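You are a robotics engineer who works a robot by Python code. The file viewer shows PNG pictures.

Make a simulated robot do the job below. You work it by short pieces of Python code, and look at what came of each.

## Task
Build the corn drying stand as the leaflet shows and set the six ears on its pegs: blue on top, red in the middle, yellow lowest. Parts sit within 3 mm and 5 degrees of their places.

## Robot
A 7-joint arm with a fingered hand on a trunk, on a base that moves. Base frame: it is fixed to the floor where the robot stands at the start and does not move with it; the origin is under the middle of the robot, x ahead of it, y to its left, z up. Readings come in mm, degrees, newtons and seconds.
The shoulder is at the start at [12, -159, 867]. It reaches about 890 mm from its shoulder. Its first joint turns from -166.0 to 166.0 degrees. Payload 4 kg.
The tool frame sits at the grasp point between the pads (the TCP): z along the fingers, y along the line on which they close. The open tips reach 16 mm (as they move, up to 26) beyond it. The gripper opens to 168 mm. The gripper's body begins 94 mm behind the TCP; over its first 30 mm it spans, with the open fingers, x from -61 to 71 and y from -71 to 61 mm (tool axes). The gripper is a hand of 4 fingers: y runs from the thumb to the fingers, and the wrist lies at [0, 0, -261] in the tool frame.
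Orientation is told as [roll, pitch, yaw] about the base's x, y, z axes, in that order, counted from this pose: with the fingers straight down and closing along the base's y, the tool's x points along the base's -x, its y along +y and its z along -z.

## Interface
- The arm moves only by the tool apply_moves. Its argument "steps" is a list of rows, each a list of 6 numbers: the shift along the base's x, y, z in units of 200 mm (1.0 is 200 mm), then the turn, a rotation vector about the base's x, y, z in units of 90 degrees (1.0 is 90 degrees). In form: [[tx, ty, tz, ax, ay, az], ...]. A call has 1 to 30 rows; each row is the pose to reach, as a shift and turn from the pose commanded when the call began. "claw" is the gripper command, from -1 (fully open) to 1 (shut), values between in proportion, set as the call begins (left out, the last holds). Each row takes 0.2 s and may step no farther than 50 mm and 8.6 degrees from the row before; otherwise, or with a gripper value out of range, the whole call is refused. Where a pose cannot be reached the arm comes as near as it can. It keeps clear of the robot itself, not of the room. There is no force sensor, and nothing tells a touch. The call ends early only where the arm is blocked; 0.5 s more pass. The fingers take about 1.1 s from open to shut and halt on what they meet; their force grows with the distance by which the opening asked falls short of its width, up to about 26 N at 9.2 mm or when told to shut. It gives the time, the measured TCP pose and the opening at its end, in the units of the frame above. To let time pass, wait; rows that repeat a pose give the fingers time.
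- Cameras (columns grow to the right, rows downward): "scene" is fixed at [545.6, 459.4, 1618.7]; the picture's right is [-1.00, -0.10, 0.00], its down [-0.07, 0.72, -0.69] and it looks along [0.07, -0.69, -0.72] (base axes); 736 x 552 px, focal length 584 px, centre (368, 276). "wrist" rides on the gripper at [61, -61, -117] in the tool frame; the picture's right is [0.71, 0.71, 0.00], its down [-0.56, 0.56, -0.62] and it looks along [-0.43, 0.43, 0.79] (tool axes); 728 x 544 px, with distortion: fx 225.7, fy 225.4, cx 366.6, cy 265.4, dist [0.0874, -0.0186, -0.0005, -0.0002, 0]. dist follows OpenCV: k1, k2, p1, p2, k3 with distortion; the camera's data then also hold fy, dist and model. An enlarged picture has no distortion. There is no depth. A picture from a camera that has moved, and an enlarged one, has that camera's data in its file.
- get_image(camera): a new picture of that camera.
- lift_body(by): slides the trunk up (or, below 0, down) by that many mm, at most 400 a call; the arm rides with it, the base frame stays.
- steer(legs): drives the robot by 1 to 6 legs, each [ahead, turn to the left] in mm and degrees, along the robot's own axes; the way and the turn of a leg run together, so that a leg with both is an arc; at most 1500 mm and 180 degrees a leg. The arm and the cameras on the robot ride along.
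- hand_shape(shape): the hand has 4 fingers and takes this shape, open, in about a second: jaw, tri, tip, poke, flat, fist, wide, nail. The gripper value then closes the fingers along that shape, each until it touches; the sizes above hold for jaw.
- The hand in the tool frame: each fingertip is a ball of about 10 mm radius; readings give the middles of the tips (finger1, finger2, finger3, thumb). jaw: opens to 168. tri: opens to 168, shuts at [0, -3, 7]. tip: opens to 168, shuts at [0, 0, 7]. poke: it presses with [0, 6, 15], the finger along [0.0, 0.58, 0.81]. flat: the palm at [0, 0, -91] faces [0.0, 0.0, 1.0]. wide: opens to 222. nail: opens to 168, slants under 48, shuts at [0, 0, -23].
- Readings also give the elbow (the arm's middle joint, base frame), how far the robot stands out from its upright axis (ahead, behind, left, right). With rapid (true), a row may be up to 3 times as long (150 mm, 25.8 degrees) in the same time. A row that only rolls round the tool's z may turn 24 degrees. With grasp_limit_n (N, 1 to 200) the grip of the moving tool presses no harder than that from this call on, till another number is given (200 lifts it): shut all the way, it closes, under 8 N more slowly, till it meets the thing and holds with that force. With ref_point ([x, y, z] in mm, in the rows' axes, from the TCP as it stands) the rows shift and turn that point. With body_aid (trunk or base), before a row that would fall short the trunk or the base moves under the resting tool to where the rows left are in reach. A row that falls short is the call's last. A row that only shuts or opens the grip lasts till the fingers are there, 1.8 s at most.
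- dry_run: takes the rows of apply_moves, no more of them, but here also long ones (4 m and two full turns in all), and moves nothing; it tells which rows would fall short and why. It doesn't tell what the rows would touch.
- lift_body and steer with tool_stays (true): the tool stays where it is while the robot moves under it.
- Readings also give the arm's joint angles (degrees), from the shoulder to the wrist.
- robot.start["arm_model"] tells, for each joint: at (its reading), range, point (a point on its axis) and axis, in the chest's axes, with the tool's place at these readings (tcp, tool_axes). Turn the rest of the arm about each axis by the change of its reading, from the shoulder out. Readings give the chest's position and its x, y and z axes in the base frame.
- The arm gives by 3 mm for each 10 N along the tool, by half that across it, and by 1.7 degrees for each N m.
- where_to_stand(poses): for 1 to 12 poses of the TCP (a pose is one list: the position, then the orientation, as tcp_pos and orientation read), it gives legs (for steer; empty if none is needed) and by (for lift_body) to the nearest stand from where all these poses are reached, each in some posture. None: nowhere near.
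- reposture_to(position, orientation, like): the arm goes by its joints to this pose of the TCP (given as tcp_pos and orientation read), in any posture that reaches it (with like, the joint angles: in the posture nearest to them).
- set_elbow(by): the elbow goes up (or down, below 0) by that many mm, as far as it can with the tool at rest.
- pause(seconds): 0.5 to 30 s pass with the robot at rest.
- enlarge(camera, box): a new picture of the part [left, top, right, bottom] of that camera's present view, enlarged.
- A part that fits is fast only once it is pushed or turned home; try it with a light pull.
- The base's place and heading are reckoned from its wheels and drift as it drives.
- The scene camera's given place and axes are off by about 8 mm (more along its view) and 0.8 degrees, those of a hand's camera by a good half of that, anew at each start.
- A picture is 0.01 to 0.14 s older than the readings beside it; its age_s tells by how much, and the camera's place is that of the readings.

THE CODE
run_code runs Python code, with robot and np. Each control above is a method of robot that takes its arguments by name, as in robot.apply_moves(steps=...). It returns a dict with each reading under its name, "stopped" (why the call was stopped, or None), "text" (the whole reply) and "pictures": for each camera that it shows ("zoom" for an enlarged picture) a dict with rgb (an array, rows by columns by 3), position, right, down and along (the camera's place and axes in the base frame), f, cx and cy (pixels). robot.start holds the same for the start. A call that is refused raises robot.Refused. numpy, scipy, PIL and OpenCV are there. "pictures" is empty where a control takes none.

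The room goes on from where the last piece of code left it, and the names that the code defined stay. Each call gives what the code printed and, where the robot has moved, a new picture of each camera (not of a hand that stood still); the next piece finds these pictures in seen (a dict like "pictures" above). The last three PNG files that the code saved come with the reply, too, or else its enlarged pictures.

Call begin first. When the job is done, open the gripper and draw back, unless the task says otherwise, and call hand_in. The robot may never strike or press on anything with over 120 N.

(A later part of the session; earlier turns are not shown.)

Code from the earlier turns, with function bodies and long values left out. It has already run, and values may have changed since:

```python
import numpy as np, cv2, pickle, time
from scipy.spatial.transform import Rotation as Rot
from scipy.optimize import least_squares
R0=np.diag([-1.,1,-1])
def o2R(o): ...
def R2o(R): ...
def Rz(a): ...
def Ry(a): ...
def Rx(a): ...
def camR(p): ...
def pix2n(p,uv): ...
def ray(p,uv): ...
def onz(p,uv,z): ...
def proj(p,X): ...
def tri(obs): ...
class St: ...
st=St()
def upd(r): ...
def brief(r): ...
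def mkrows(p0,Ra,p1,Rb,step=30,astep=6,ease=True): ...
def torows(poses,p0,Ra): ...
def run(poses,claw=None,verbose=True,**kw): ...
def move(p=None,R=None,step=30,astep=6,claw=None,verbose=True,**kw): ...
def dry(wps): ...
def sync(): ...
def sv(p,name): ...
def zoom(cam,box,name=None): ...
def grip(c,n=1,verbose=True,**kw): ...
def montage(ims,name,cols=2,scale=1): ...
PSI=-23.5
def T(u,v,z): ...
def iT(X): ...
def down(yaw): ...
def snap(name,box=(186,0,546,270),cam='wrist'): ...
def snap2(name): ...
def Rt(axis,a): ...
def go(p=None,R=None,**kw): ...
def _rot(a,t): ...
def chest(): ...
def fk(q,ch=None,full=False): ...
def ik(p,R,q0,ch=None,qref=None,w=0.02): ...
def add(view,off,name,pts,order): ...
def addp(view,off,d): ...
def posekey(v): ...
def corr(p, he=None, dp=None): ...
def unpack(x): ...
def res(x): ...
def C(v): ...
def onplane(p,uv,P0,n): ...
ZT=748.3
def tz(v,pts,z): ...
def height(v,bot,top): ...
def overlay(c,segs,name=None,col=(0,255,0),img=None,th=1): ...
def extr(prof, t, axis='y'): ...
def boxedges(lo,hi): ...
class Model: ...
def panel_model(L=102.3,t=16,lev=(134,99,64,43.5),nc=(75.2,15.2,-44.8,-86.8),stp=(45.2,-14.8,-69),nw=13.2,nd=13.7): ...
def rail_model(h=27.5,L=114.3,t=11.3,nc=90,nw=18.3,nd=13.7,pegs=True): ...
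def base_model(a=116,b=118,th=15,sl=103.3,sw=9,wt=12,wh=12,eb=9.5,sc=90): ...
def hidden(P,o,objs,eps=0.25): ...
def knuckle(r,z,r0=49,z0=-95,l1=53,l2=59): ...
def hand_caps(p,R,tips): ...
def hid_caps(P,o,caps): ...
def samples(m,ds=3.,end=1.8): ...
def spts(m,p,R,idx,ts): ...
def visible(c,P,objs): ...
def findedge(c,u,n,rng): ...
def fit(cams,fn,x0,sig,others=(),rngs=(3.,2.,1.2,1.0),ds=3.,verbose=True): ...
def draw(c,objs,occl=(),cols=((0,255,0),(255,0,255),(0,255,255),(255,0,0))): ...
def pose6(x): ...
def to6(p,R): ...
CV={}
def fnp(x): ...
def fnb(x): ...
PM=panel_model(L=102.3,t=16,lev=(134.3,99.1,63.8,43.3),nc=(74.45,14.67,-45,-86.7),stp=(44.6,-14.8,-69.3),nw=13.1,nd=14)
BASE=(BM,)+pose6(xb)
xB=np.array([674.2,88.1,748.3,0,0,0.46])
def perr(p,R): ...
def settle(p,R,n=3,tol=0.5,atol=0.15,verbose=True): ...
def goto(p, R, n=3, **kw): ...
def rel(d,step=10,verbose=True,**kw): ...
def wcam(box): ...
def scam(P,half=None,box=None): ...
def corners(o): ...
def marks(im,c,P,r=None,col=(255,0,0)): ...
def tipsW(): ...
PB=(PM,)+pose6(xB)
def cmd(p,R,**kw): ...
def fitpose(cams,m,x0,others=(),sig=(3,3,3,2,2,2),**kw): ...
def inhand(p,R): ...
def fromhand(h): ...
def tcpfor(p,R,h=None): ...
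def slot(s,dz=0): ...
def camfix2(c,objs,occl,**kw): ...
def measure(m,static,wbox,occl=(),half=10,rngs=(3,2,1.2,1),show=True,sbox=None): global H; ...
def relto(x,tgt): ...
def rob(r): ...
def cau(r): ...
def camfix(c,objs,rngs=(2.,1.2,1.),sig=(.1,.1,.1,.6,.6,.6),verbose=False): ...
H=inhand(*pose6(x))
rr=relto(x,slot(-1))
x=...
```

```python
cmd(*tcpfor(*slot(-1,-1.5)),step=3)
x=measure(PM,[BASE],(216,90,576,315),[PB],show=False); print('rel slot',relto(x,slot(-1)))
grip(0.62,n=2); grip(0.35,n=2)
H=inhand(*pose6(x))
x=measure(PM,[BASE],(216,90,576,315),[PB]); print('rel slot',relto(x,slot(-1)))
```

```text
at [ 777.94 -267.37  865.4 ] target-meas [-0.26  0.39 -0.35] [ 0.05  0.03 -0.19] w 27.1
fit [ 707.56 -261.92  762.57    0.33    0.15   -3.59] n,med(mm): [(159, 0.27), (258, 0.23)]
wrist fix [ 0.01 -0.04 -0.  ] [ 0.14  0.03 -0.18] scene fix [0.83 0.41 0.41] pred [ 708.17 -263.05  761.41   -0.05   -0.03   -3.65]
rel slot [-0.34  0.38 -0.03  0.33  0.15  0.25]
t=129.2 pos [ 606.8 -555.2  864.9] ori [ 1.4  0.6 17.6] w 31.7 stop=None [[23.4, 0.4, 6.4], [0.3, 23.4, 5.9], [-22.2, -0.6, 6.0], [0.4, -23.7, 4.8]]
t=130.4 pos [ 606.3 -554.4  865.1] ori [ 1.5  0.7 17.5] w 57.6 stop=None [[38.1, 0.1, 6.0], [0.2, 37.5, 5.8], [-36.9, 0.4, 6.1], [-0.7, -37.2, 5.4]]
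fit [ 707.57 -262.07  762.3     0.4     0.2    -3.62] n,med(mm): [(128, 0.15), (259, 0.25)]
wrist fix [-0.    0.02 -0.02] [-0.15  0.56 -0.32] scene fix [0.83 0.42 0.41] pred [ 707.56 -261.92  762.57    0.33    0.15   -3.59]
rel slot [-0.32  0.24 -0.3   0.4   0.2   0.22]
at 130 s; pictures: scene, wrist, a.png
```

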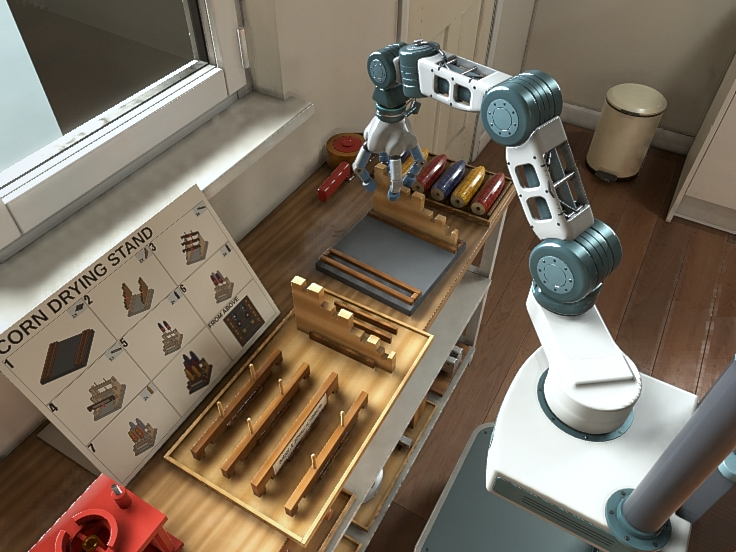

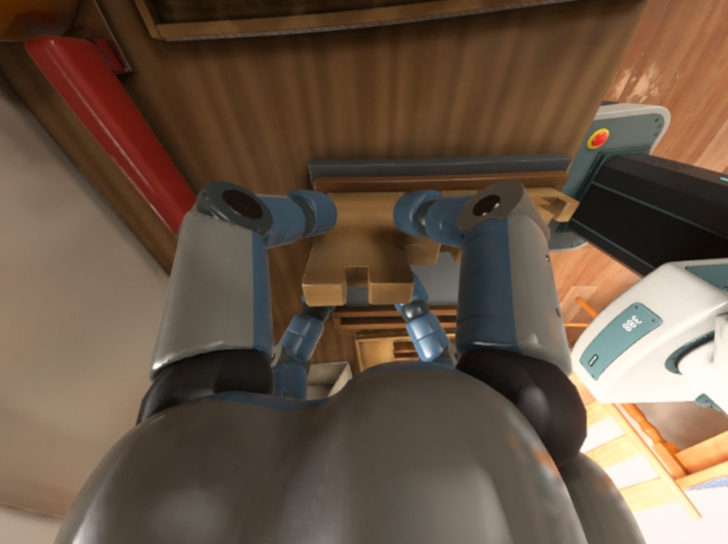

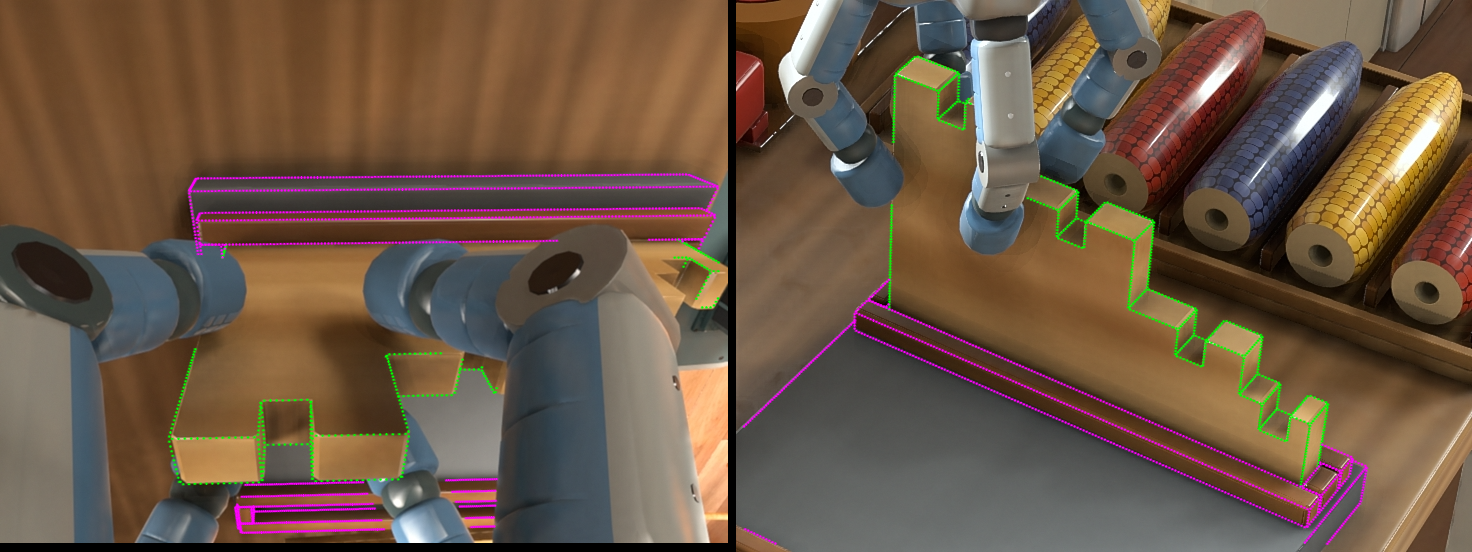

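```python
xA=x.copy(); PA=(PM,)+pose6(xA)
rel((0,0,85),step=15)
pB,RB=pose6(xB); G=pB+RB@np.array([68,0,104]); RG=down(45.46)
cmd(G+[0,0,95],RG); cmd(G+[0,0,50],RG,step=15)
cw=wcam((216,90,576,315)); cs=scam(corners(PB),10)
x=fitpose([cw,cs],PM,xB)
cmd(G,RG,step=10)
cw=wcam((216,90,576,315)); cs=scam(corners(PB),10)
montage([marks(draw(c,[PB]),c,tipsW(),10) for c in (cw,cs)],'a.png')
```

```text
at [ 778.1  -266.76  949.  ] cmd-meas [-0.03  0.07  0.65] [-0.02 -0.04  0.01] w 57.1
at [742.89  91.85 947.9 ] target-meas [-0.69 -3.2  -0.6 ] [0.14 0.   0.06] w 57.1
at [742.84  89.97 902.6 ] target-meas [-0.64 -1.32 -0.3 ] [ 0.07 -0.07  0.06] w 57.1
fit [674.88  87.   747.29  -0.31   0.08   0.5 ] n,med(mm): [(154, 0.13), (305, 0.2)]
at [744.69  90.23 852.7 ] target-meas [-2.49 -1.58 -0.4 ] [ 0.07 -0.07  0.06] w 57.1
at 139 s; pictures: scene, wrist, a.png
```

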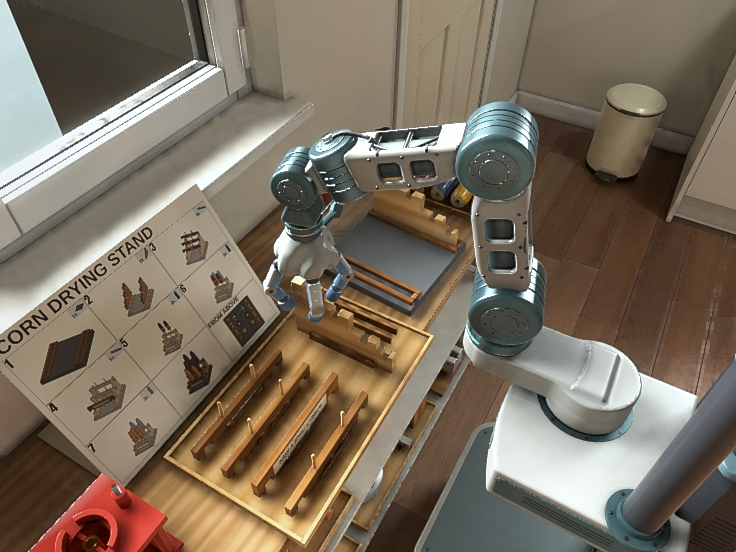

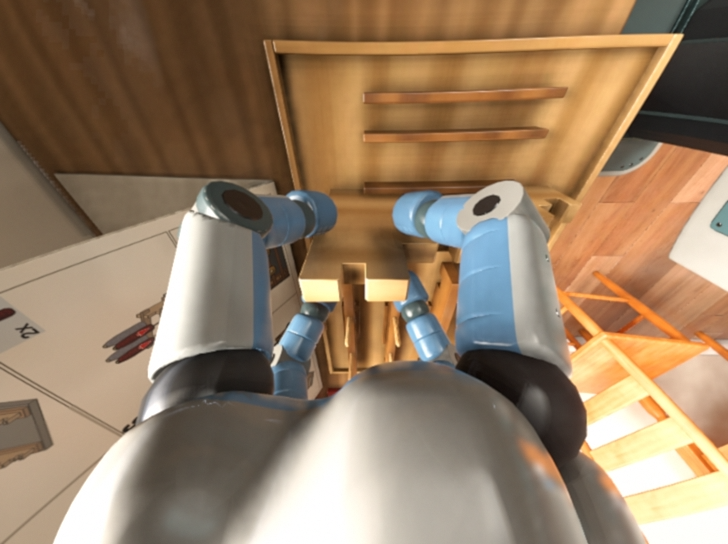

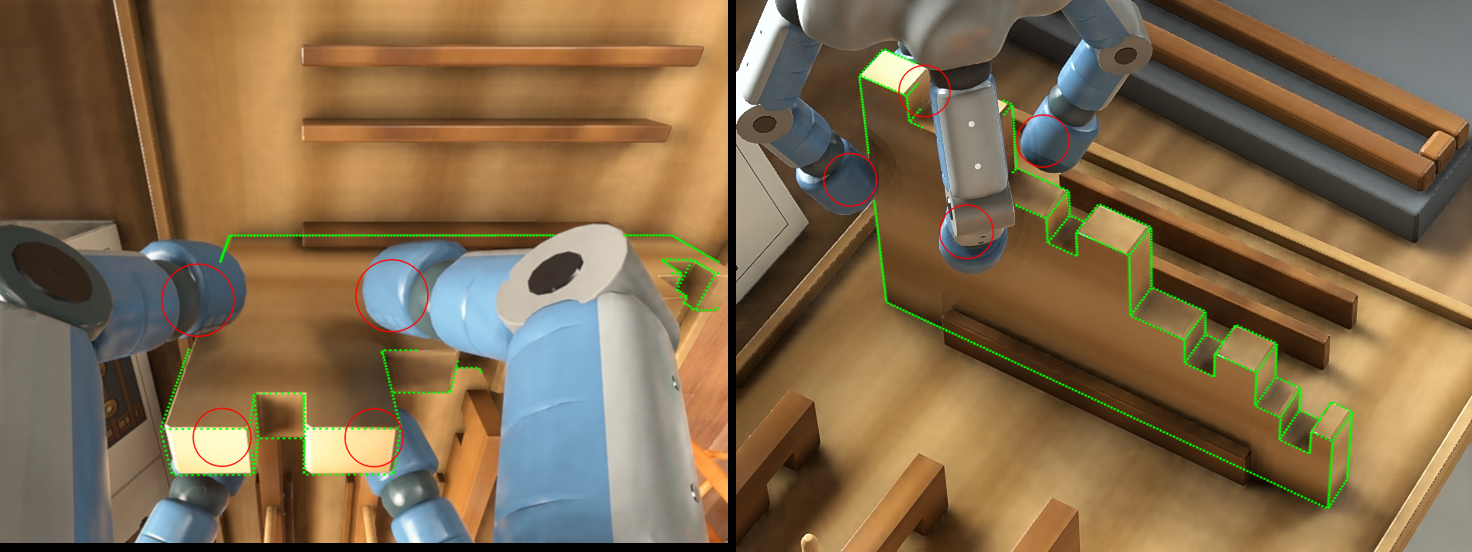

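```python
rel((0,-1.5,0))
grip(1.0,n=2,grasp_limit_n=20)
cw=wcam((216,90,576,315)); cs=scam(corners(PB),10)
x=fitpose([cw,cs],PM,xB); H=inhand(*pose6(x))
rel((0,0,12),step=4); rel((0,0,43),step=10)
xp=to6(*fromhand(H)); cw=wcam((216,90,576,315)); cs=scam(corners((PM,)+pose6(xp)),10)
x=fitpose([cw,cs],PM,xp,rngs=(5,3,2,1.2,1)); print(xp); H=inhand(*pose6(x))
cmd(*tcpfor(*slot(1,42)),step=20); cmd(*tcpfor(*slot(1,20)),step=8)
x=measure(PM,[BASE],(216,90,576,315),[PA]); print('rel slot',relto(x,slot(1)))
```

```text
at [742.69  88.05 851.8 ] cmd-meas [-0.09 -0.6   0.1 ] [-0.    0.    0.06] w 57.1
t=141.2 pos [ 716.3 -215.3  851.3] ori [ 0.   0.  21.8] w 22.0 stop=None [[19.1, 0.6, 5.3], [-0.2, 21.3, 6.8], [-20.8, 0.2, 6.6], [0.1, -20.1, 7.1]]
fit [674.09  87.42 748.12  -0.42   0.08   0.8 ] n,med(mm): [(219, 0.3), (270, 0.19)]
at [741.77  87.65 864.7 ] cmd-meas [ 0.83 -0.2  -0.8 ] [-0.14  0.28  0.06] w 22.6
at [742.    86.88 906.5 ] cmd-meas [0.6  0.57 0.4 ] [-0.07  0.35 -0.04] w 22.6
fit [675.09  86.03 801.74  -0.37  -0.94   1.  ] n,med(mm): [(222, 0.19), (328, 0.22)]
[673.99  86.01 802.89  -0.35  -0.28   1.  ]
at [788.82 -86.76 907.7 ] target-meas [-0.49 -1.56  0.54] [ 0.17  0.15 -0.13] w 22.6
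at [789.13 -87.71 885.4 ] target-meas [-0.8  -0.6   0.84] [ 0.31  0.14 -0.14] w 22.6
fit [720.43 -83.23 781.28  -0.08  -0.5   -3.52] n,med(mm): [(229, 0.24), (322, 0.24)]
wrist fix [ 0.03 -0.06 -0.03] [ 0.29  0.36 -0.38] scene fix [0.53 0.05 0.12] pred [720.97 -82.85 781.56  -0.3   -0.16  -3.7 ]
rel slot [ 0.54 -0.47 18.68 -0.08 -0.5   0.32]
at 149 s; pictures: scene, wrist, a.png
```

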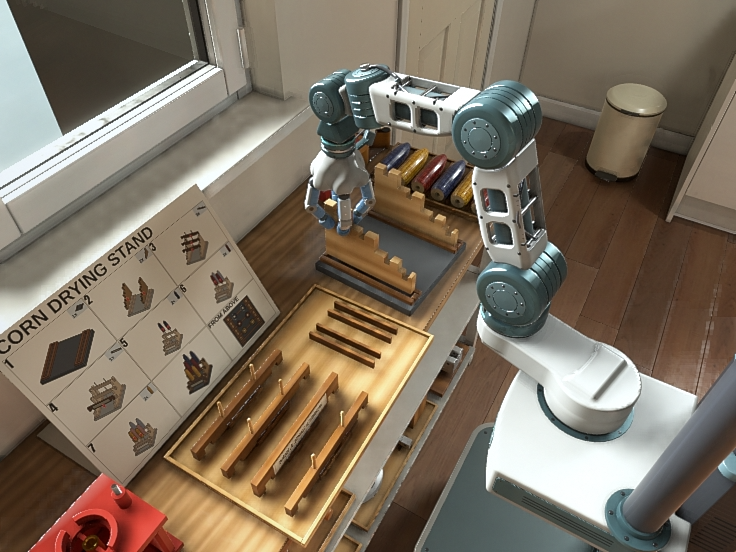

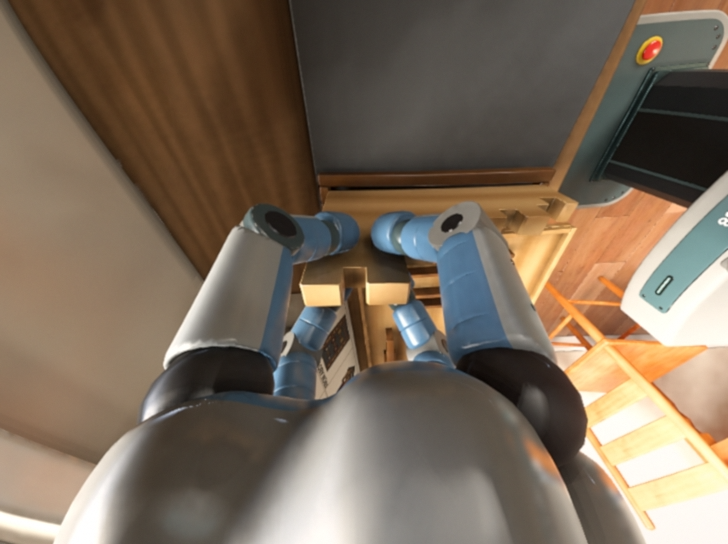

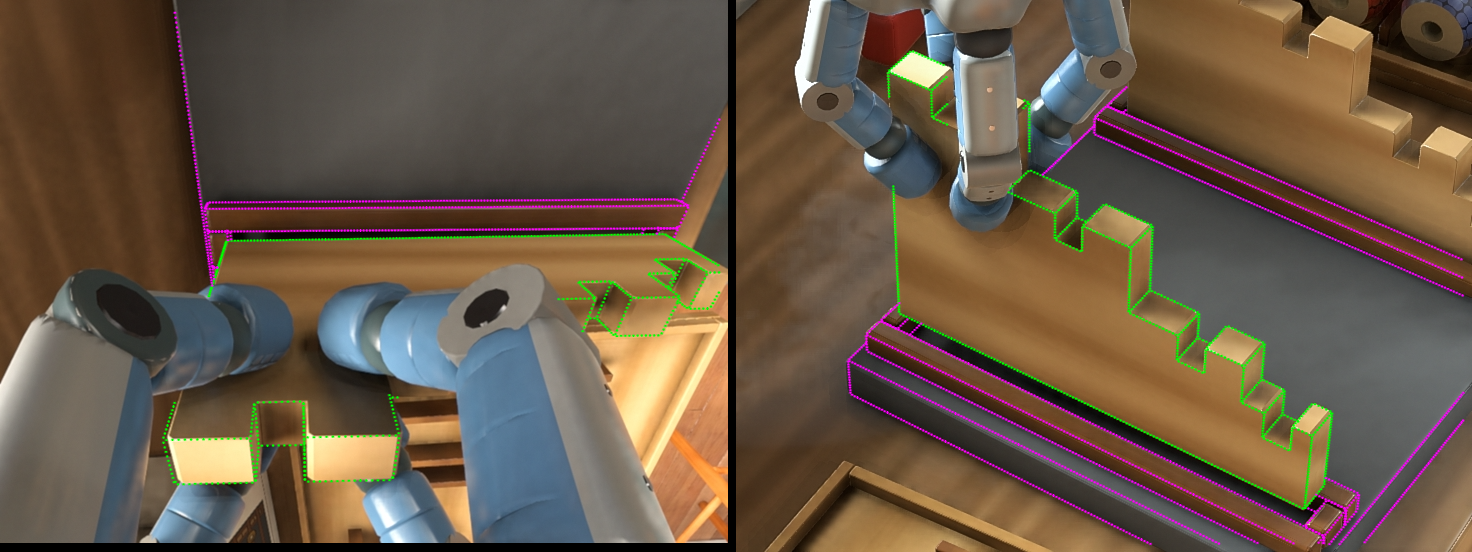

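```python
H=inhand(*pose6(x)); BIAS=T(0,-0.3,0)
WB=(216,90,576,315)
cmd(*tcpfor(*slot(1,13)),step=5)
x=measure(PM,[BASE],WB,[PA]); rr=relto(x,slot(1)); print('rel slot',rr)
assert np.abs(rr[:2]).max()<2.2
cmd(*tcpfor(*slot(1,6)),step=3)
x=measure(PM,[BASE],WB,[PA]); rr=relto(x,slot(1)); print('rel slot',rr)
assert rr[2]<8.5 and abs(rr[4])<1
cmd(*tcpfor(*slot(1,-1.2)),step=3)
x=measure(PM,[BASE],WB,[PA]); rr=relto(x,slot(1)); print('rel slot',rr)
assert rr[2]<1.5
grip(0.62,n=2); grip(0.35,n=2)
H=inhand(*pose6(x))
x=measure(PM,[BASE],WB,[PA]); print('rel slot',relto(x,slot(1)))
```

```text
at [789.72 -88.33 879.7 ] target-meas [-0.23  0.53 -0.58] [-0.13  0.16  0.18] w 22.7
fit [721.03 -81.8  775.42   0.05  -0.24  -4.09] n,med(mm): [(232, 0.12), (320, 0.23)]
wrist fix [-0.01  0.01  0.  ] [-0.33  0.07 -0.56] scene fix [ 0.43 -0.04  0.01] pred [720.46 -82.81 776.01   0.14  -0.15  -4.02]
rel slot [ 1.04  1.01 12.82  0.05 -0.24 -0.25]
at [789.46 -88.22 872.  ] target-meas [0.03 0.42 0.12] [-0.06  0.08  0.08] w 22.8
fit [720.4  -82.18 768.71   0.26  -0.1   -3.96] n,med(mm): [(232, 0.34), (255, 0.24)]
wrist fix [-0.02 -0.02 -0.03] [ 0.1  -0.11 -0.26] scene fix [ 0.43 -0.1  -0.01] pred [720.05 -82.94 768.39   0.07  -0.08  -3.92]
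rel slot [ 0.44  0.58  6.11  0.26 -0.1  -0.12]
at [789.74 -87.12 865.4 ] target-meas [-0.25 -0.68 -0.48] [-0.06  0.08  0.08] w 22.8
fit [720.3  -82.12 762.3    0.22   0.25  -3.74] n,med(mm): [(168, 0.23), (244, 0.24)]
wrist fix [-0.02  0.   -0.04] [-0.04 -0.16 -0.27] scene fix [ 0.44 -0.09  0.02] pred [720.34 -81.84 761.79   0.07  -0.08  -3.92]
rel slot [ 0.33  0.63 -0.3   0.22  0.25  0.1 ]
t=154.0 pos [ 687.6 -396.6  864.5] ori [ 0.9  0.4 16.8] w 31.5 stop=None [[23.8, 0.1, 6.0], [0.1, 24.6, 7.0], [-25.9, 0.1, 6.2], [0.1, -23.4, 5.8]]
t=154.9 pos [ 687.6 -396.7  864.5] ori [ 0.9  0.4 16.8] w 53.3 stop=None [[37.1, -0.5, 7.1], [-0.7, 36.4, 6.8], [-37.0, 0.0, 5.7], [-0.3, -36.3, 7.4]]
fit [720.28 -82.07 762.25   0.29   0.12  -3.72] n,med(mm): [(136, 0.32), (242, 0.25)]
wrist fix [ 0.01 -0.07 -0.05] [ 0.52  0.12 -0.16] scene fix [ 0.43 -0.07  0.04] pred [720.3  -82.12 762.3    0.22   0.25  -3.74]
rel slot [ 0.31  0.68 -0.35  0.29  0.12  0.12]
at 155 s; pictures: scene, wrist, a.png
```

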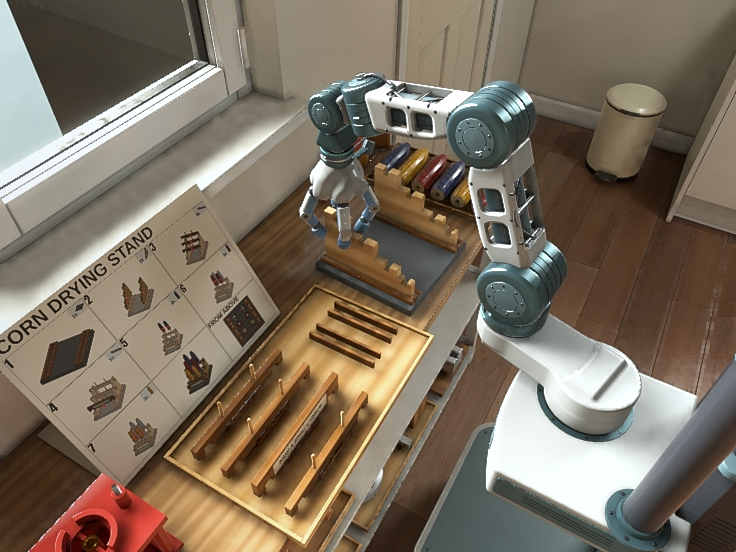

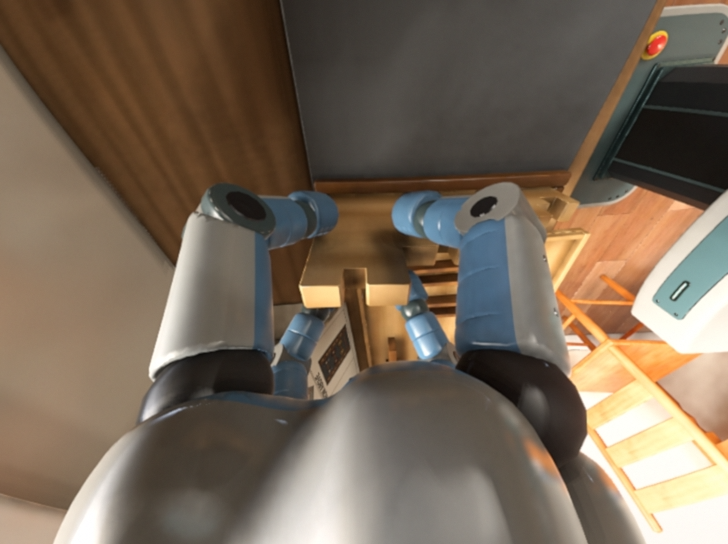

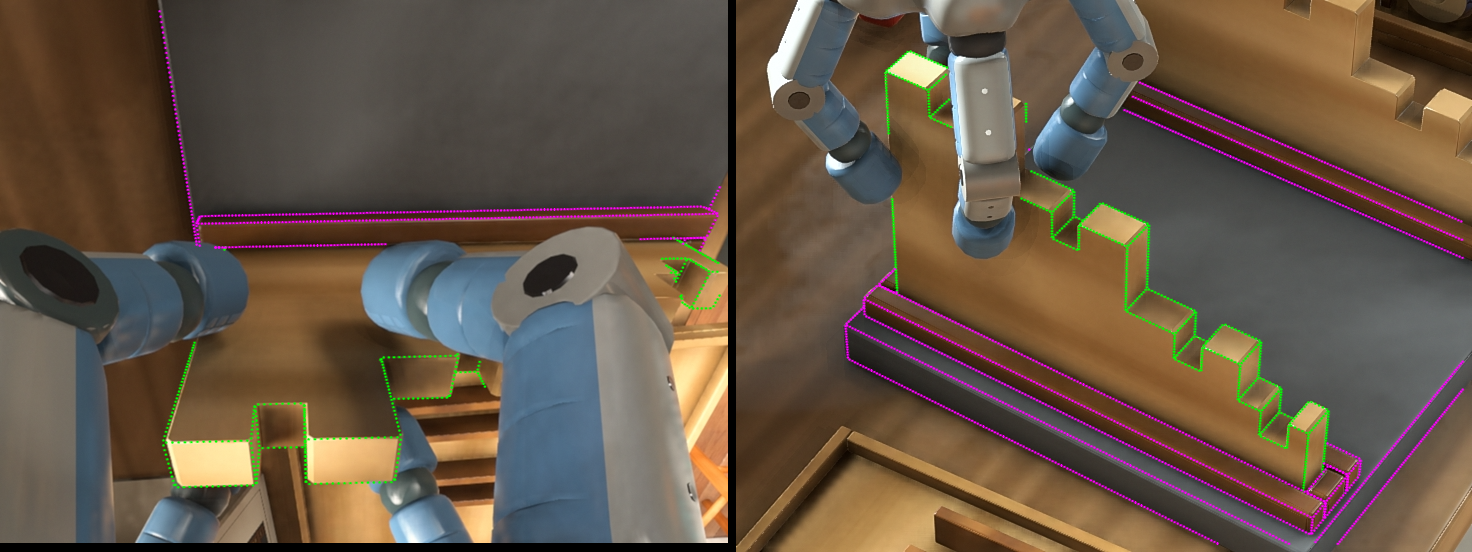

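```python
xB=x.copy(); PB=(PM,)+pose6(xB)
rel((0,0,85),step=15)
cmd(T(640,200,1000),down(-36))
FP=[]
for cl in (0.85,0.45,-0.3):
    grip(cl,n=2)
    P=np.array([[a,0,b] for a in (-85,85) for b in (-110,20)])@st.R.T+st.p
    c=scam(P,2); c['tips']=st.last['fingertips']; FP.append(c)
def drawcaps(im,c,caps):
    for a,b,r in caps[:8]:
        marks(im,c,[a,b],r,(255,0,0)); 
    return im
for c,n in zip(FP,'abc'): sv(drawcaps(c['rgb'].copy(),c,c['caps']),n+'.png')
```

```text
at [789.23 -87.45 948.  ] cmd-meas [ 0.26 -0.65  1.92] [-0.06  0.08  0.18] w 53.3
at [ 640.05  201.97 1001.5 ] target-meas [-0.05 -1.97 -1.5 ] [-0.16  0.12  0.1 ] w 53.3
t=161.9 pos [ 667.5  -70.2 1001.8] ori [  0.3   0.1 -59.5] w 11.2 stop=None [[13.7, 0.0, 6.4], [0.4, 13.4, 5.9], [-15.1, 0.5, 5.8], [-0.9, -15.3, 5.6]]
t=162.9 pos [ 667.5  -70.2 1001.8] ori [  0.3   0.1 -59.5] w 45.5 stop=None [[32.0, 0.3, 6.8], [0.2, 33.0, 6.7], [-33.3, 0.4, 6.9], [-0.6, -33.1, 6.6]]
t=164.1 pos [ 667.5  -70.2 1001.8] ori [  0.3   0.1 -59.5] w 109.8 stop=None [[62.6, 0.1, 7.4], [-0.4, 62.4, 7.6], [-63.6, -0.4, 7.3], [-0.7, -64.9, 6.7]]
at 164 s; pictures: scene, wrist, a.png, b.png, c.png
```

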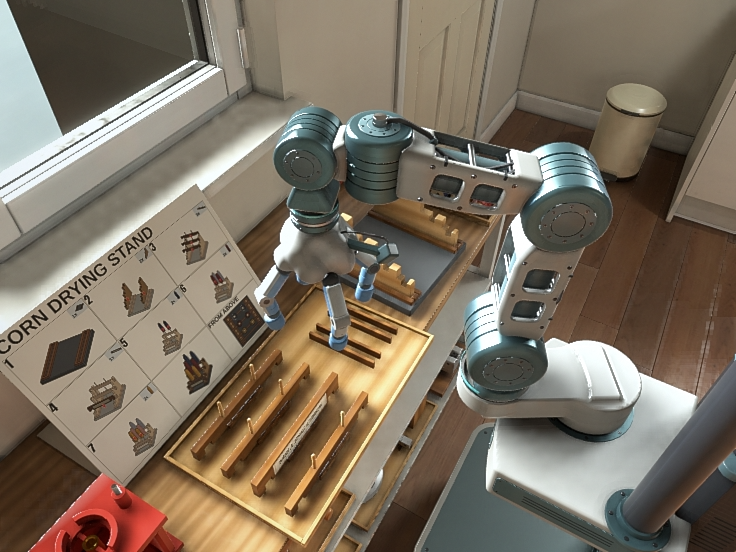

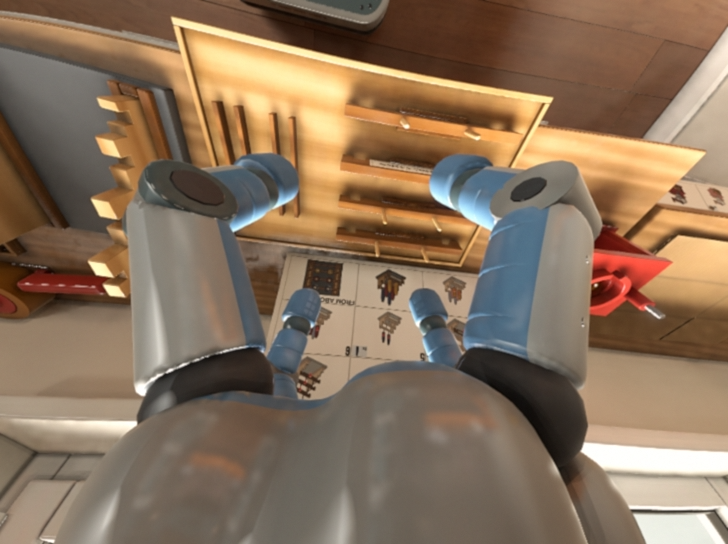

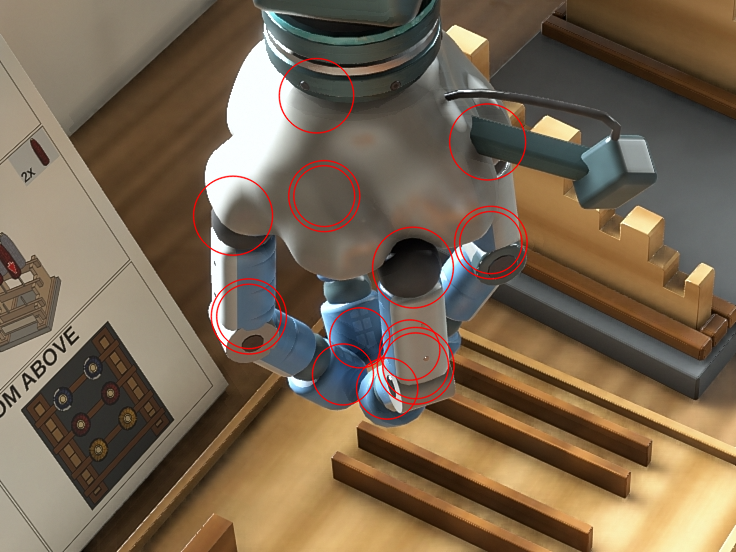

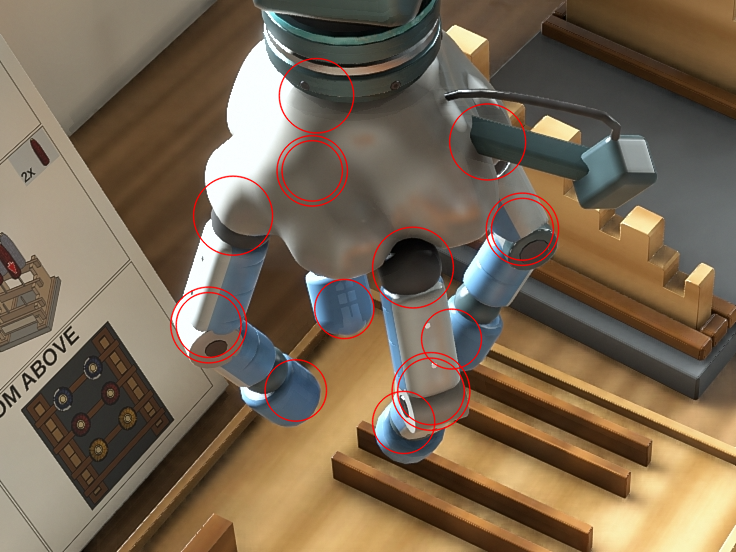

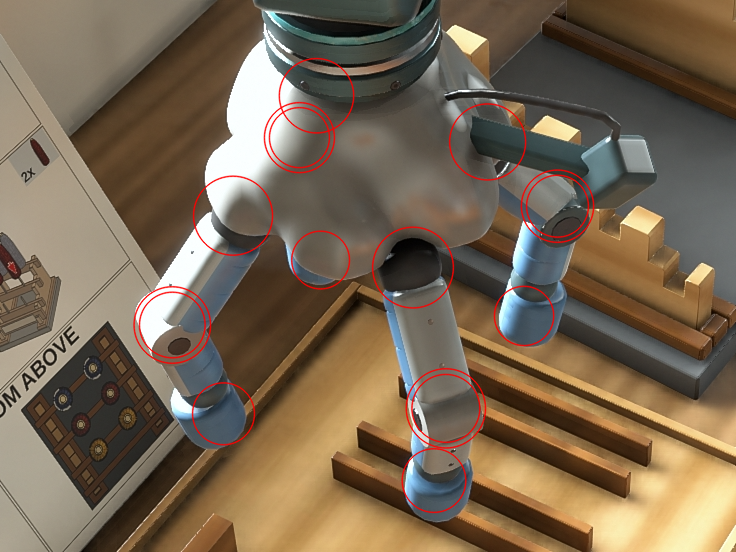

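```python
RM=rail_model(); SM=rail_model(h=40,pegs=False)
rv=[CV[k] for k in ['a3u','a4u','a4l','a9u','a9l','s2','s7','s8','s9','a8l','a3l']]
xr={'R1':[583.9,282.4,748.3,0,0,.2],'S':[644,282.4,748.3,0,0,.2],'R2':[703.4,282.8,748.3,0,0,.2],'R3':[763.3,283.1,748.3,0,0,.2]}
def rob_(k): return (SM if k=='S' else RM,)+pose6(np.array(xr[k],float))
for k in xr:
    fn=lambda x:(rail_model(h=x[6],L=x[7],t=x[8],nw=x[9],nd=x[10],pegs=k!='S'),)+pose6(x)
    y=fit(rv,fn,np.r_[xr[k],40 if k=='S' else 27.5,114.3,11.3,18.3,13.7],[2,2,.3,.3,.1,1,2,1,1,1,1],[rob_(j) for j in xr if j!=k],rngs=(1.5,1,1))
    xr[k]=[y[0],y[1],748.3,0,0,y[5]]
def spheres(p,R,r,z=6.5):
    S=[]
    r=np.broadcast_to(r,4)
    for rr,e in zip(r,[(1,0),(0,1),(-1,0),(0,-1)]):
        zz=z if rr<110 else -12.5
        e=np.array(e,float); kr,kz=knuckle(rr,zz); t=np.array([rr,zz]); K=np.array([kr,kz]); d=(K-t)/np.linalg.norm(K-t); n=np.array([-d[1],d[0]])
        if n[0]<0: n=-n
        L=[(t+n*3.5+d*s,12.3) for s in (0,5,10,14)]+[(t+n*2+(K-t)*s,10.5) for s in (.4,.55,.7,.85)]+[(K,13.5)]+[(K+(np.array([49,-95])-K)*s,12.5) for s in (.2,.4,.6,.8,1)]
        S+=[np.r_[p+R@np.r_[e*a[0],a[1]],q] for a,q in L]
    S+=[np.r_[p+R@np.array([0,0,-140.]),50],np.r_[p+R@np.array([61,-61,-122.]),20]]
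    return np.array(S)
def clear(S,objs):
    out=[]
    for m,p,R in objs:
        a=(S[:,:3]-p)@R; d=np.linalg.norm(np.maximum(np.maximum(m.B[None,:,0]-a[:,None],a[:,None]-m.B[None,:,1]),0),axis=2)-S[:,3:4]
        out.append(round(float(d.min()),1))
    return out
LEV=(134.3,99.1,63.8,43.3); NC=(74.45,14.67,-45,-86.7)
def seat(i,dz=0):
    a=PA[1]+PA[2]@[NC[i],0,LEV[i]-14]; b=PB[1]+PB[2]@[NC[i],0,LEV[i]-14]
    d=iT(b-a); R=Rz(PSI+np.degrees(np.arctan2(-d[0],d[1])))
    return (a+b)/2+[0,0,dz-13.7],R
for i in range(4): print(to6(*seat(i)))
def grasp(p,R,y,z,yaw,tilt=0):
    RR=R@Ry(tilt)@Rz(yaw)@R0; return p+R@[0,y,z]-RR[:,2]*6.5,RR
for r in (17,25,28):
    print(r,'tray R2',clear(spheres(*grasp(*rob_('R2')[1:],0,21,-45),r),[rob_('R2'),rob_('R3'),rob_('S')]),
      'mid',clear(spheres(*grasp(*seat(1),0,21,-45),r),[(RM,)+seat(2),(RM,)+seat(0),PA,PB]))
    for y,t in [(0,-20),(30,0),(42,0),(42,-10),(42,-15)]:
        print('   sign',y,t,clear(spheres(*grasp(*seat(3),y,31,-45,t),r),[(SM,)+seat(3),(RM,)+seat(2),(RM,)+seat(1),PA,PB]))
print(height('s7',(426,187),(424,168)), tz('s7',[(426,187),(403,178)],ZT))
```

```text
fit [583.69 282.5  750.37   0.26   0.22   0.37  25.82 114.66  11.85  17.17  12.38] n,med(mm): [(182, 0.23), (241, 0.42), (234, 0.23), (115, 0.31), (242, 0.04), (105, 0.16), (27, 0.2), (76, 0.13), (233, 0.85), (55, 0.13)]
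fit [642.84 283.11 753.65   0.13   0.33   0.37  36.84 114.73  11.02  16.92   9.09] n,med(mm): [(191, 0.11), (235, 0.32), (77, 0.15), (238, 0.19), (127, 0.19), (270, 0.15), (9, 0.34), (138, 0.09), (129, 0.07), (244, 0.86), (61, 0.2)]
fit [702.89 283.28 750.74  -0.03   0.22   0.36  25.74 114.42  11.37  17.07  12.3 ] n,med(mm): [(189, 0.2), (240, 0.31), (236, 0.26), (228, 0.31), (119, 0.29), (248, 0.21), (93, 0.12), (67, 0.15), (233, 0.81), (54, 0.23)]
fit [762.91 283.55 748.93  -0.14   0.01   0.38  27.31 114.32  11.35  16.86  14.03] n,med(mm): [(177, 0.32), (218, 0.27), (229, 0.22), (225, 0.3), (113, 0.19), (232, 0.2), (8, 0.07), (221, 0.86), (51, 0.37)]
[ 788.51 -177.57  868.66    0.      0.     -3.99]
[ 728.77 -173.53  833.63    0.      0.     -4.  ]
[ 669.14 -169.49  798.5     0.      0.     -4.02]
[ 627.47 -166.7   778.11    0.      0.     -4.03]
17 tray R2 [-3.9, 6.9, 17.7] mid [23.5, 6.2, 33.6, 33.5]
   sign 0 -20 [-5.4, 7.4, 65.6, 47.3, 47.2]
   sign 30 0 [-3.9, 2.6, 46.6, 69.2, 16.9]
   sign 42 0 [-3.9, 2.6, 46.6, 80.4, 5.9]
   sign 42 -10 [-4.5, 6.1, 55.6, 82.4, 7.7]
   sign 42 -15 [-4.9, 7.2, 60.5, 83.3, 8.2]
25 tray R2 [1.8, 1.9, 13.4] mid [18.0, 1.7, 28.8, 28.7]
   sign 0 -20 [-0.1, 3.0, 61.4, 43.5, 43.4]
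   sign 30 0 [1.8, -2.3, 41.6, 64.6, 12.1]
   sign 42 0 [1.8, -2.3, 41.6, 75.8, 1.8]
   sign 42 -10 [1.2, 0.7, 50.9, 78.5, 2.8]
   sign 42 -15 [0.6, 2.0, 56.0, 79.6, 2.8]
28 tray R2 [3.9, 0.3, 11.7] mid [16.2, 0.0, 27.2, 27.2]
   sign 0 -20 [2.0, 1.7, 60.1, 42.0, 42.0]
   sign 30 0 [3.9, -4.1, 40.0, 62.5, 10.6]
   sign 42 0 [3.9, -4.1, 40.0, 73.6, -0.0]
   sign 42 -10 [3.3, -1.3, 49.4, 77.3, 0.8]
   sign 42 -15 [2.7, 0.0, 54.6, 78.5, 0.8]
755.4429856764921 [[571.83 326.51 748.3 ]
 [576.07 327.13 748.3 ]]
at 164 s; pictures: none, as the robot has not moved
```

```python
RM=rail_model(h=28,L=114.4,t=11.4,nw=17.8,nd=14); SM=rail_model(h=42,L=114.4,t=11.4,nw=17.8,nd=14,pegs=False)
for k in xr: xr[k]=list(fit([c for c in rv if c is not CV['a8l']],lambda x:((SM if k=='S' else RM),)+pose6(x),xr[k],[2,2,.02,.01,.01,1],[rob_(j) for j in xr if j!=k],rngs=(1.5,1,1)))
def claw_r(r): return 1-(2*r-18.6)/84
grip(claw_r(27),n=2)
G,RG=grasp(*rob_('R1')[1:],0,20.5,45)
cmd(G+[0,0,130],RG); cmd(G+[0,0,35],RG,step=20)
cw=wcam((216,30,516,330)); cs=scam(corners(rob_('R1')),10)
x=fitpose([cw,cs],RM,xr['R1'],[rob_('S')],sig=(2,2,.5,.2,.2,1))
cmd(G,RG,step=8); print(st.last['joint angles'])
cw=wcam((216,30,516,330)); cs=scam(corners(rob_('R1')),10)
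montage([marks(draw(c,[rob_('R1'),rob_('S')]),c,tipsW(),10) for c in (cw,cs)],'a.png')
```

```text
fit [583.74 282.37 748.32   0.    -0.     0.3 ] n,med(mm): [(183, 0.24), (238, 0.44), (239, 0.45), (117, 0.5), (247, 0.22), (108, 0.15), (27, 0.04), (77, 0.2), (56, 0.34)]
fit [642.77 283.23 748.34   0.     0.44   0.33] n,med(mm): [(191, 0.3), (246, 0.3), (77, 0.11), (238, 0.26), (127, 0.23), (233, 0.21), (10, 0.34), (136, 0.18), (129, 0.13), (59, 0.36)]
fit [703.19 283.11 748.3    0.    -0.     0.35] n,med(mm): [(190, 0.36), (241, 0.32), (236, 0.26), (235, 0.29), (121, 0.33), (245, 0.14), (103, 0.13), (68, 0.18), (55, 0.38)]
fit [763.05 283.5  748.29  -0.    -0.     0.46] n,med(mm): [(177, 0.28), (225, 0.23), (238, 0.22), (228, 0.27), (115, 0.1), (250, 0.25), (9, 0.07), (51, 0.31)]
t=166.0 pos [ 667.5  -70.2 1001.8] ori [  0.3   0.1 -59.5] w 34.7 stop=None [[27.2, -0.4, 7.2], [0.0, 25.7, 5.8], [-26.5, 0.2, 6.0], [0.0, -27.6, 6.9]]
at [583.09 283.31 906.5 ] target-meas [ 0.64 -0.93 -1.18] [0.   0.14 0.2 ] w 35.3
at [583.73 281.84 810.8 ] target-meas [ 0.01  0.53 -0.48] [ 0.  -0.   0.3] w 35.3
fit [581.93 284.81 755.26   0.12  -0.27   0.58] n,med(mm): [(136, 0.16), (118, 0.12)]
at [582.03 282.74 775.3 ] target-meas [ 1.71 -0.36  0.02] [ 0.  -0.   0.3] w 35.3
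[-30.4, -16.8, 1.2, 133.5, 0.0, 45.3, -87.9]
at 173 s; pictures: scene, wrist, a.png
```

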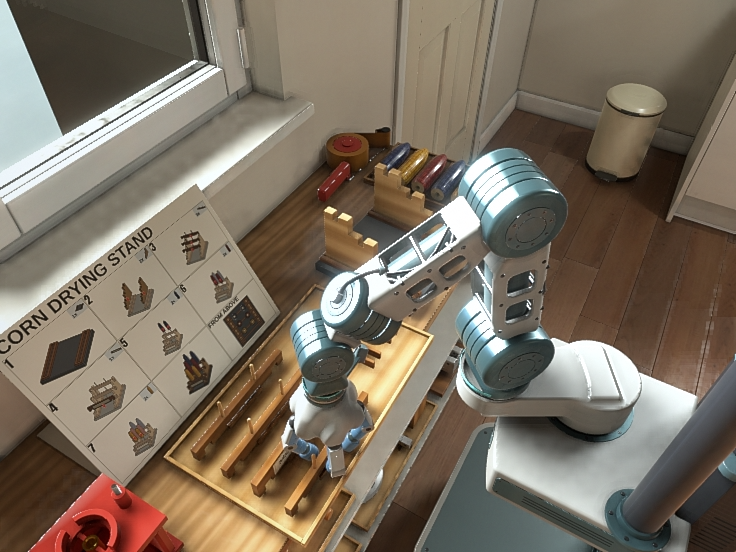

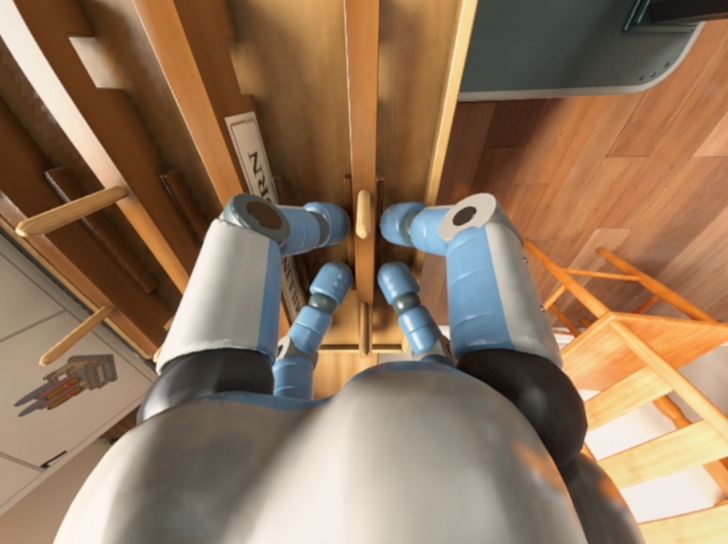

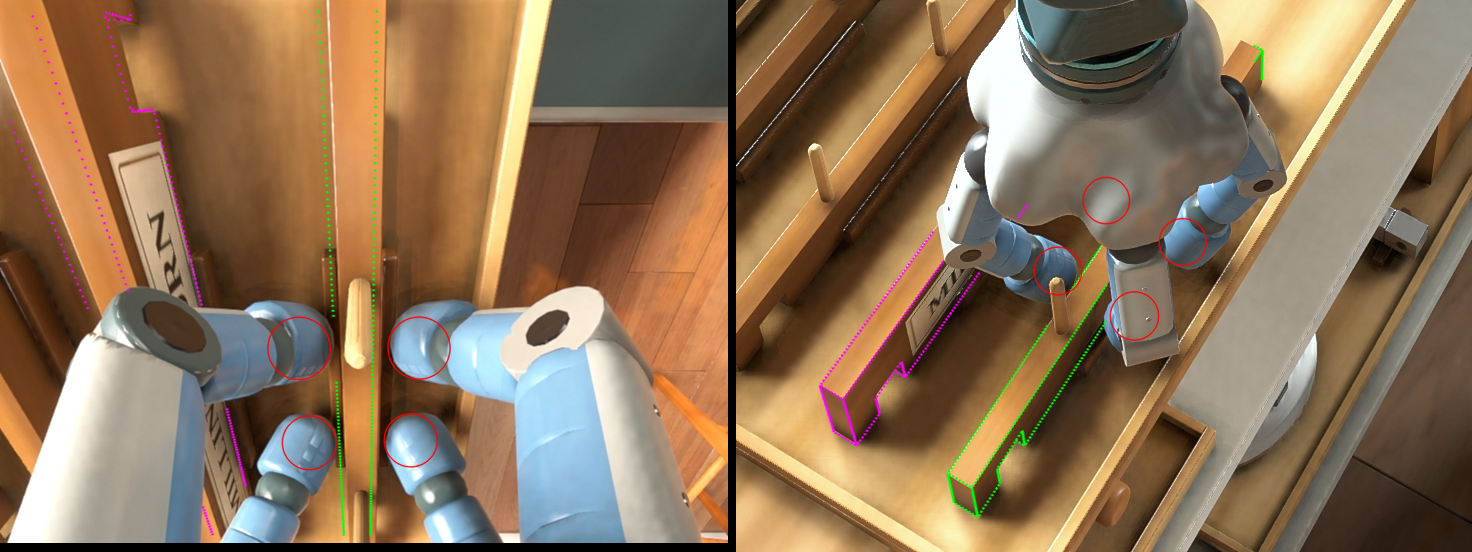

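```python
def fit(cams,fn,x0,sig,others=(),rngs=(3.,2.,1.2,1.0),ds=3.,verbose=True):
    x0=np.array(x0,float);x=x0.copy();sig=np.array(sig,float)
    m,p,R=fn(x); idx,ts=samples(m,ds)
    for it,rg in enumerate(rngs):
        m,p,R=fn(x); P,D=spts(m,p,R,idx,ts); M=[]
        for c in cams:
            ok=np.where(visible(c,P,[(m,p,R)]+list(others)))[0]
            if len(ok)<3: M.append(None); continue
            u=proj(c,P[ok]); t=proj(c,P[ok]+D[ok])-u; ln=np.linalg.norm(t,axis=1); n=np.c_[-t[:,1],t[:,0]]/ln[:,None]
            ppm=c['f']/((P[ok]-c['position'])@c['along']); 
            off,g,k=findedge(c,u,n,max(2,round(rg*np.median(ppm)))); k&=ln>0.25*ppm
            M.append((ok[k],(u+n*off[:,None])[k],n[k],(np.minimum(g/8,1)/ppm)[k]) if k.sum()>2 else None)
        def parts(x):
            m,p,R=fn(x); P,_=spts(m,p,R,idx,ts)
            return [np.zeros(0) if mm is None else ((proj(c,P[mm[0]])-mm[1])*mm[2]).sum(1)*mm[3]/0.4 for c,mm in zip(cams,M)]
        f=rob if it<len(rngs)-1 else cau
        s=least_squares(lambda x:np.concatenate([f(r)*np.sqrt(min(1,30/max(len(r),1))) for r in parts(x)]+[(x-x0)/sig]),x); x=s.x
    if verbose: print('fit',x,'n,med(mm):',[(len(r),round(float(np.median(np.abs(r))*.4),2)) for r in parts(x) if len(r)])
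    return x
grip(1.0,n=2,grasp_limit_n=20)
WR=(190,0,546,350)
cw=wcam(WR); cs=scam(corners(rob_('R1')),10)
x=fitpose([cw,cs],RM,xr['R1'],[rob_('S')],sig=(1.5,1,.5,1,.3,.5)); H=inhand(*pose6(x))
rel((0,0,10),step=4); rel((0,0,50),step=12)
xp=to6(*fromhand(H)); cw=wcam(WR); cs=scam(corners((RM,)+pose6(xp)),10)
x=fitpose([cw,cs],RM,xp,sig=(1,1,1,1,1,.5)); print(xp)
montage([draw(c,[(RM,)+pose6(x)]) for c in (cw,cs)],'a.png')
```

```text
t=174.5 pos [646.5  27.2 775.3] ori [ 0.  -0.1 21.5] w 22.4 stop=None [[18.7, -0.1, 6.1], [0.0, 18.9, 6.0], [-19.7, -0.6, 6.0], [1.0, -18.5, 6.0]]
fit [582.35 283.25 748.68   0.01  -0.    -0.57] n,med(mm): [(103, 0.39), (113, 0.15)]
at [583.19 282.58 786.9 ] cmd-meas [ 0.55 -0.51 -1.58] [0.   0.14 0.3 ] w 22.6
at [582.88 281.03 835.8 ] cmd-meas [ 0.86  1.04 -0.48] [0.   0.14 0.3 ] w 22.6
fit [582.64 283.41 810.79  -0.03  -0.63  -0.07] n,med(mm): [(108, 0.21), (118, 0.13)]
[583.23 281.52 809.17  -0.06  -0.07  -0.57]
at 178 s; pictures: scene, wrist, a.png
```

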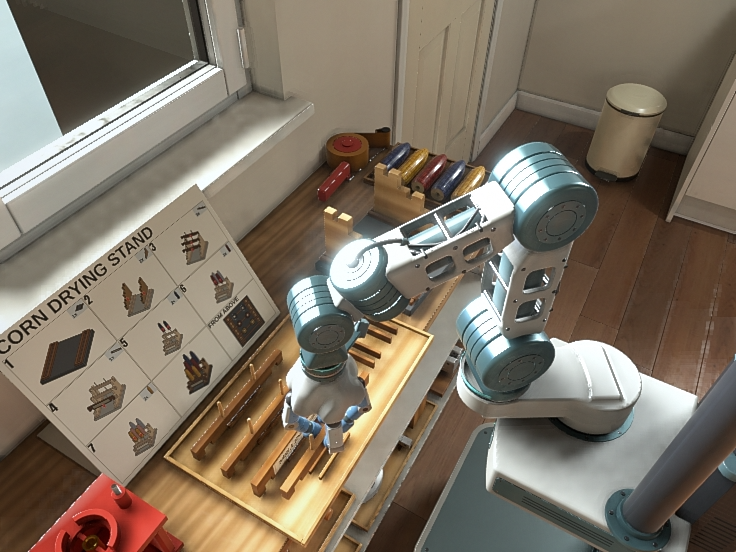

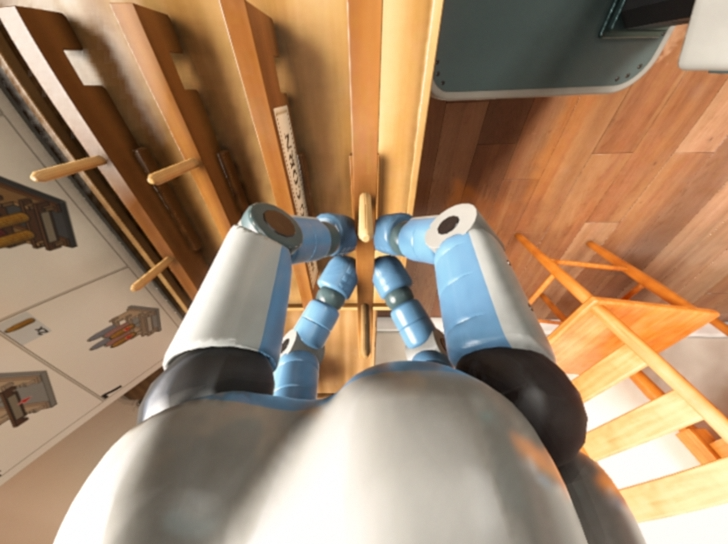

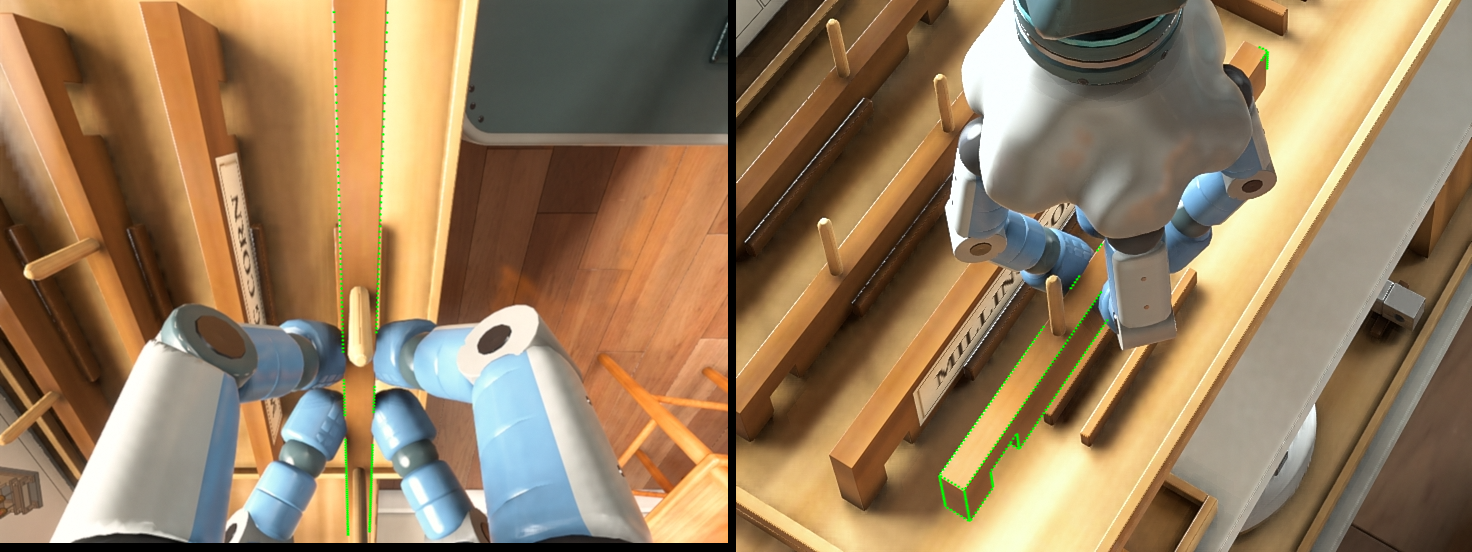

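```python
def tohand(c):
    q=dict(c); q['position']=st.R.T@(c['position']-st.p)
    for k in ('right','down','along'): q[k]=st.R.T@c[k]
    q['caps']=hand_caps(np.zeros(3),np.eye(3),st.last['fingertips']); return q
def fitH(cams,m,h,sig=(1.5,1.5,1.5,1,1,1),**kw):
    fn=lambda x:(m,h[0]+h[1]@x[:3],h[1]@Rot.from_rotvec(x[3:],degrees=True).as_matrix())
    x=fit(cams,fn,np.zeros(6),sig,**kw); return fn(x)[1:]
H=inhand(*pose6(x)); HC=[tohand(cw),tohand(cs)]
cmd(T(620,200,960),down(45))
cmd(T(620,130,960),down(-45))
HC.append(tohand(scam(corners((RM,)+fromhand(H)),10)))
H=fitH(HC,RM,H); print(H[0],Rot.from_matrix(H[1]).as_euler('xyz',degrees=True))
montage([draw(c,[(RM,)+H]) for c in HC[1:]],'a.png')
P=fromhand(H); sv(scam([P[0]+P[1]@[0,90,10]],22),'b.png')
```

```text
at [620.21 200.21 959.  ] target-meas [-0.21 -0.21  1.  ] [-0.07  0.07 -0.1 ] w 22.6
at [619.67 128.23 961.7 ] target-meas [ 0.33  1.77 -1.7 ] [-0.14 -0.    0.  ] w 22.5
fit [ 0.05 -1.16 -0.48  0.64 -0.3   0.08] n,med(mm): [(103, 0.19), (115, 0.2), (60, 0.14)]
[-0.68  1.04 25.49] [-179.39    0.79 -135.01]
at 184 s; pictures: scene, wrist, a.png, b.png
```

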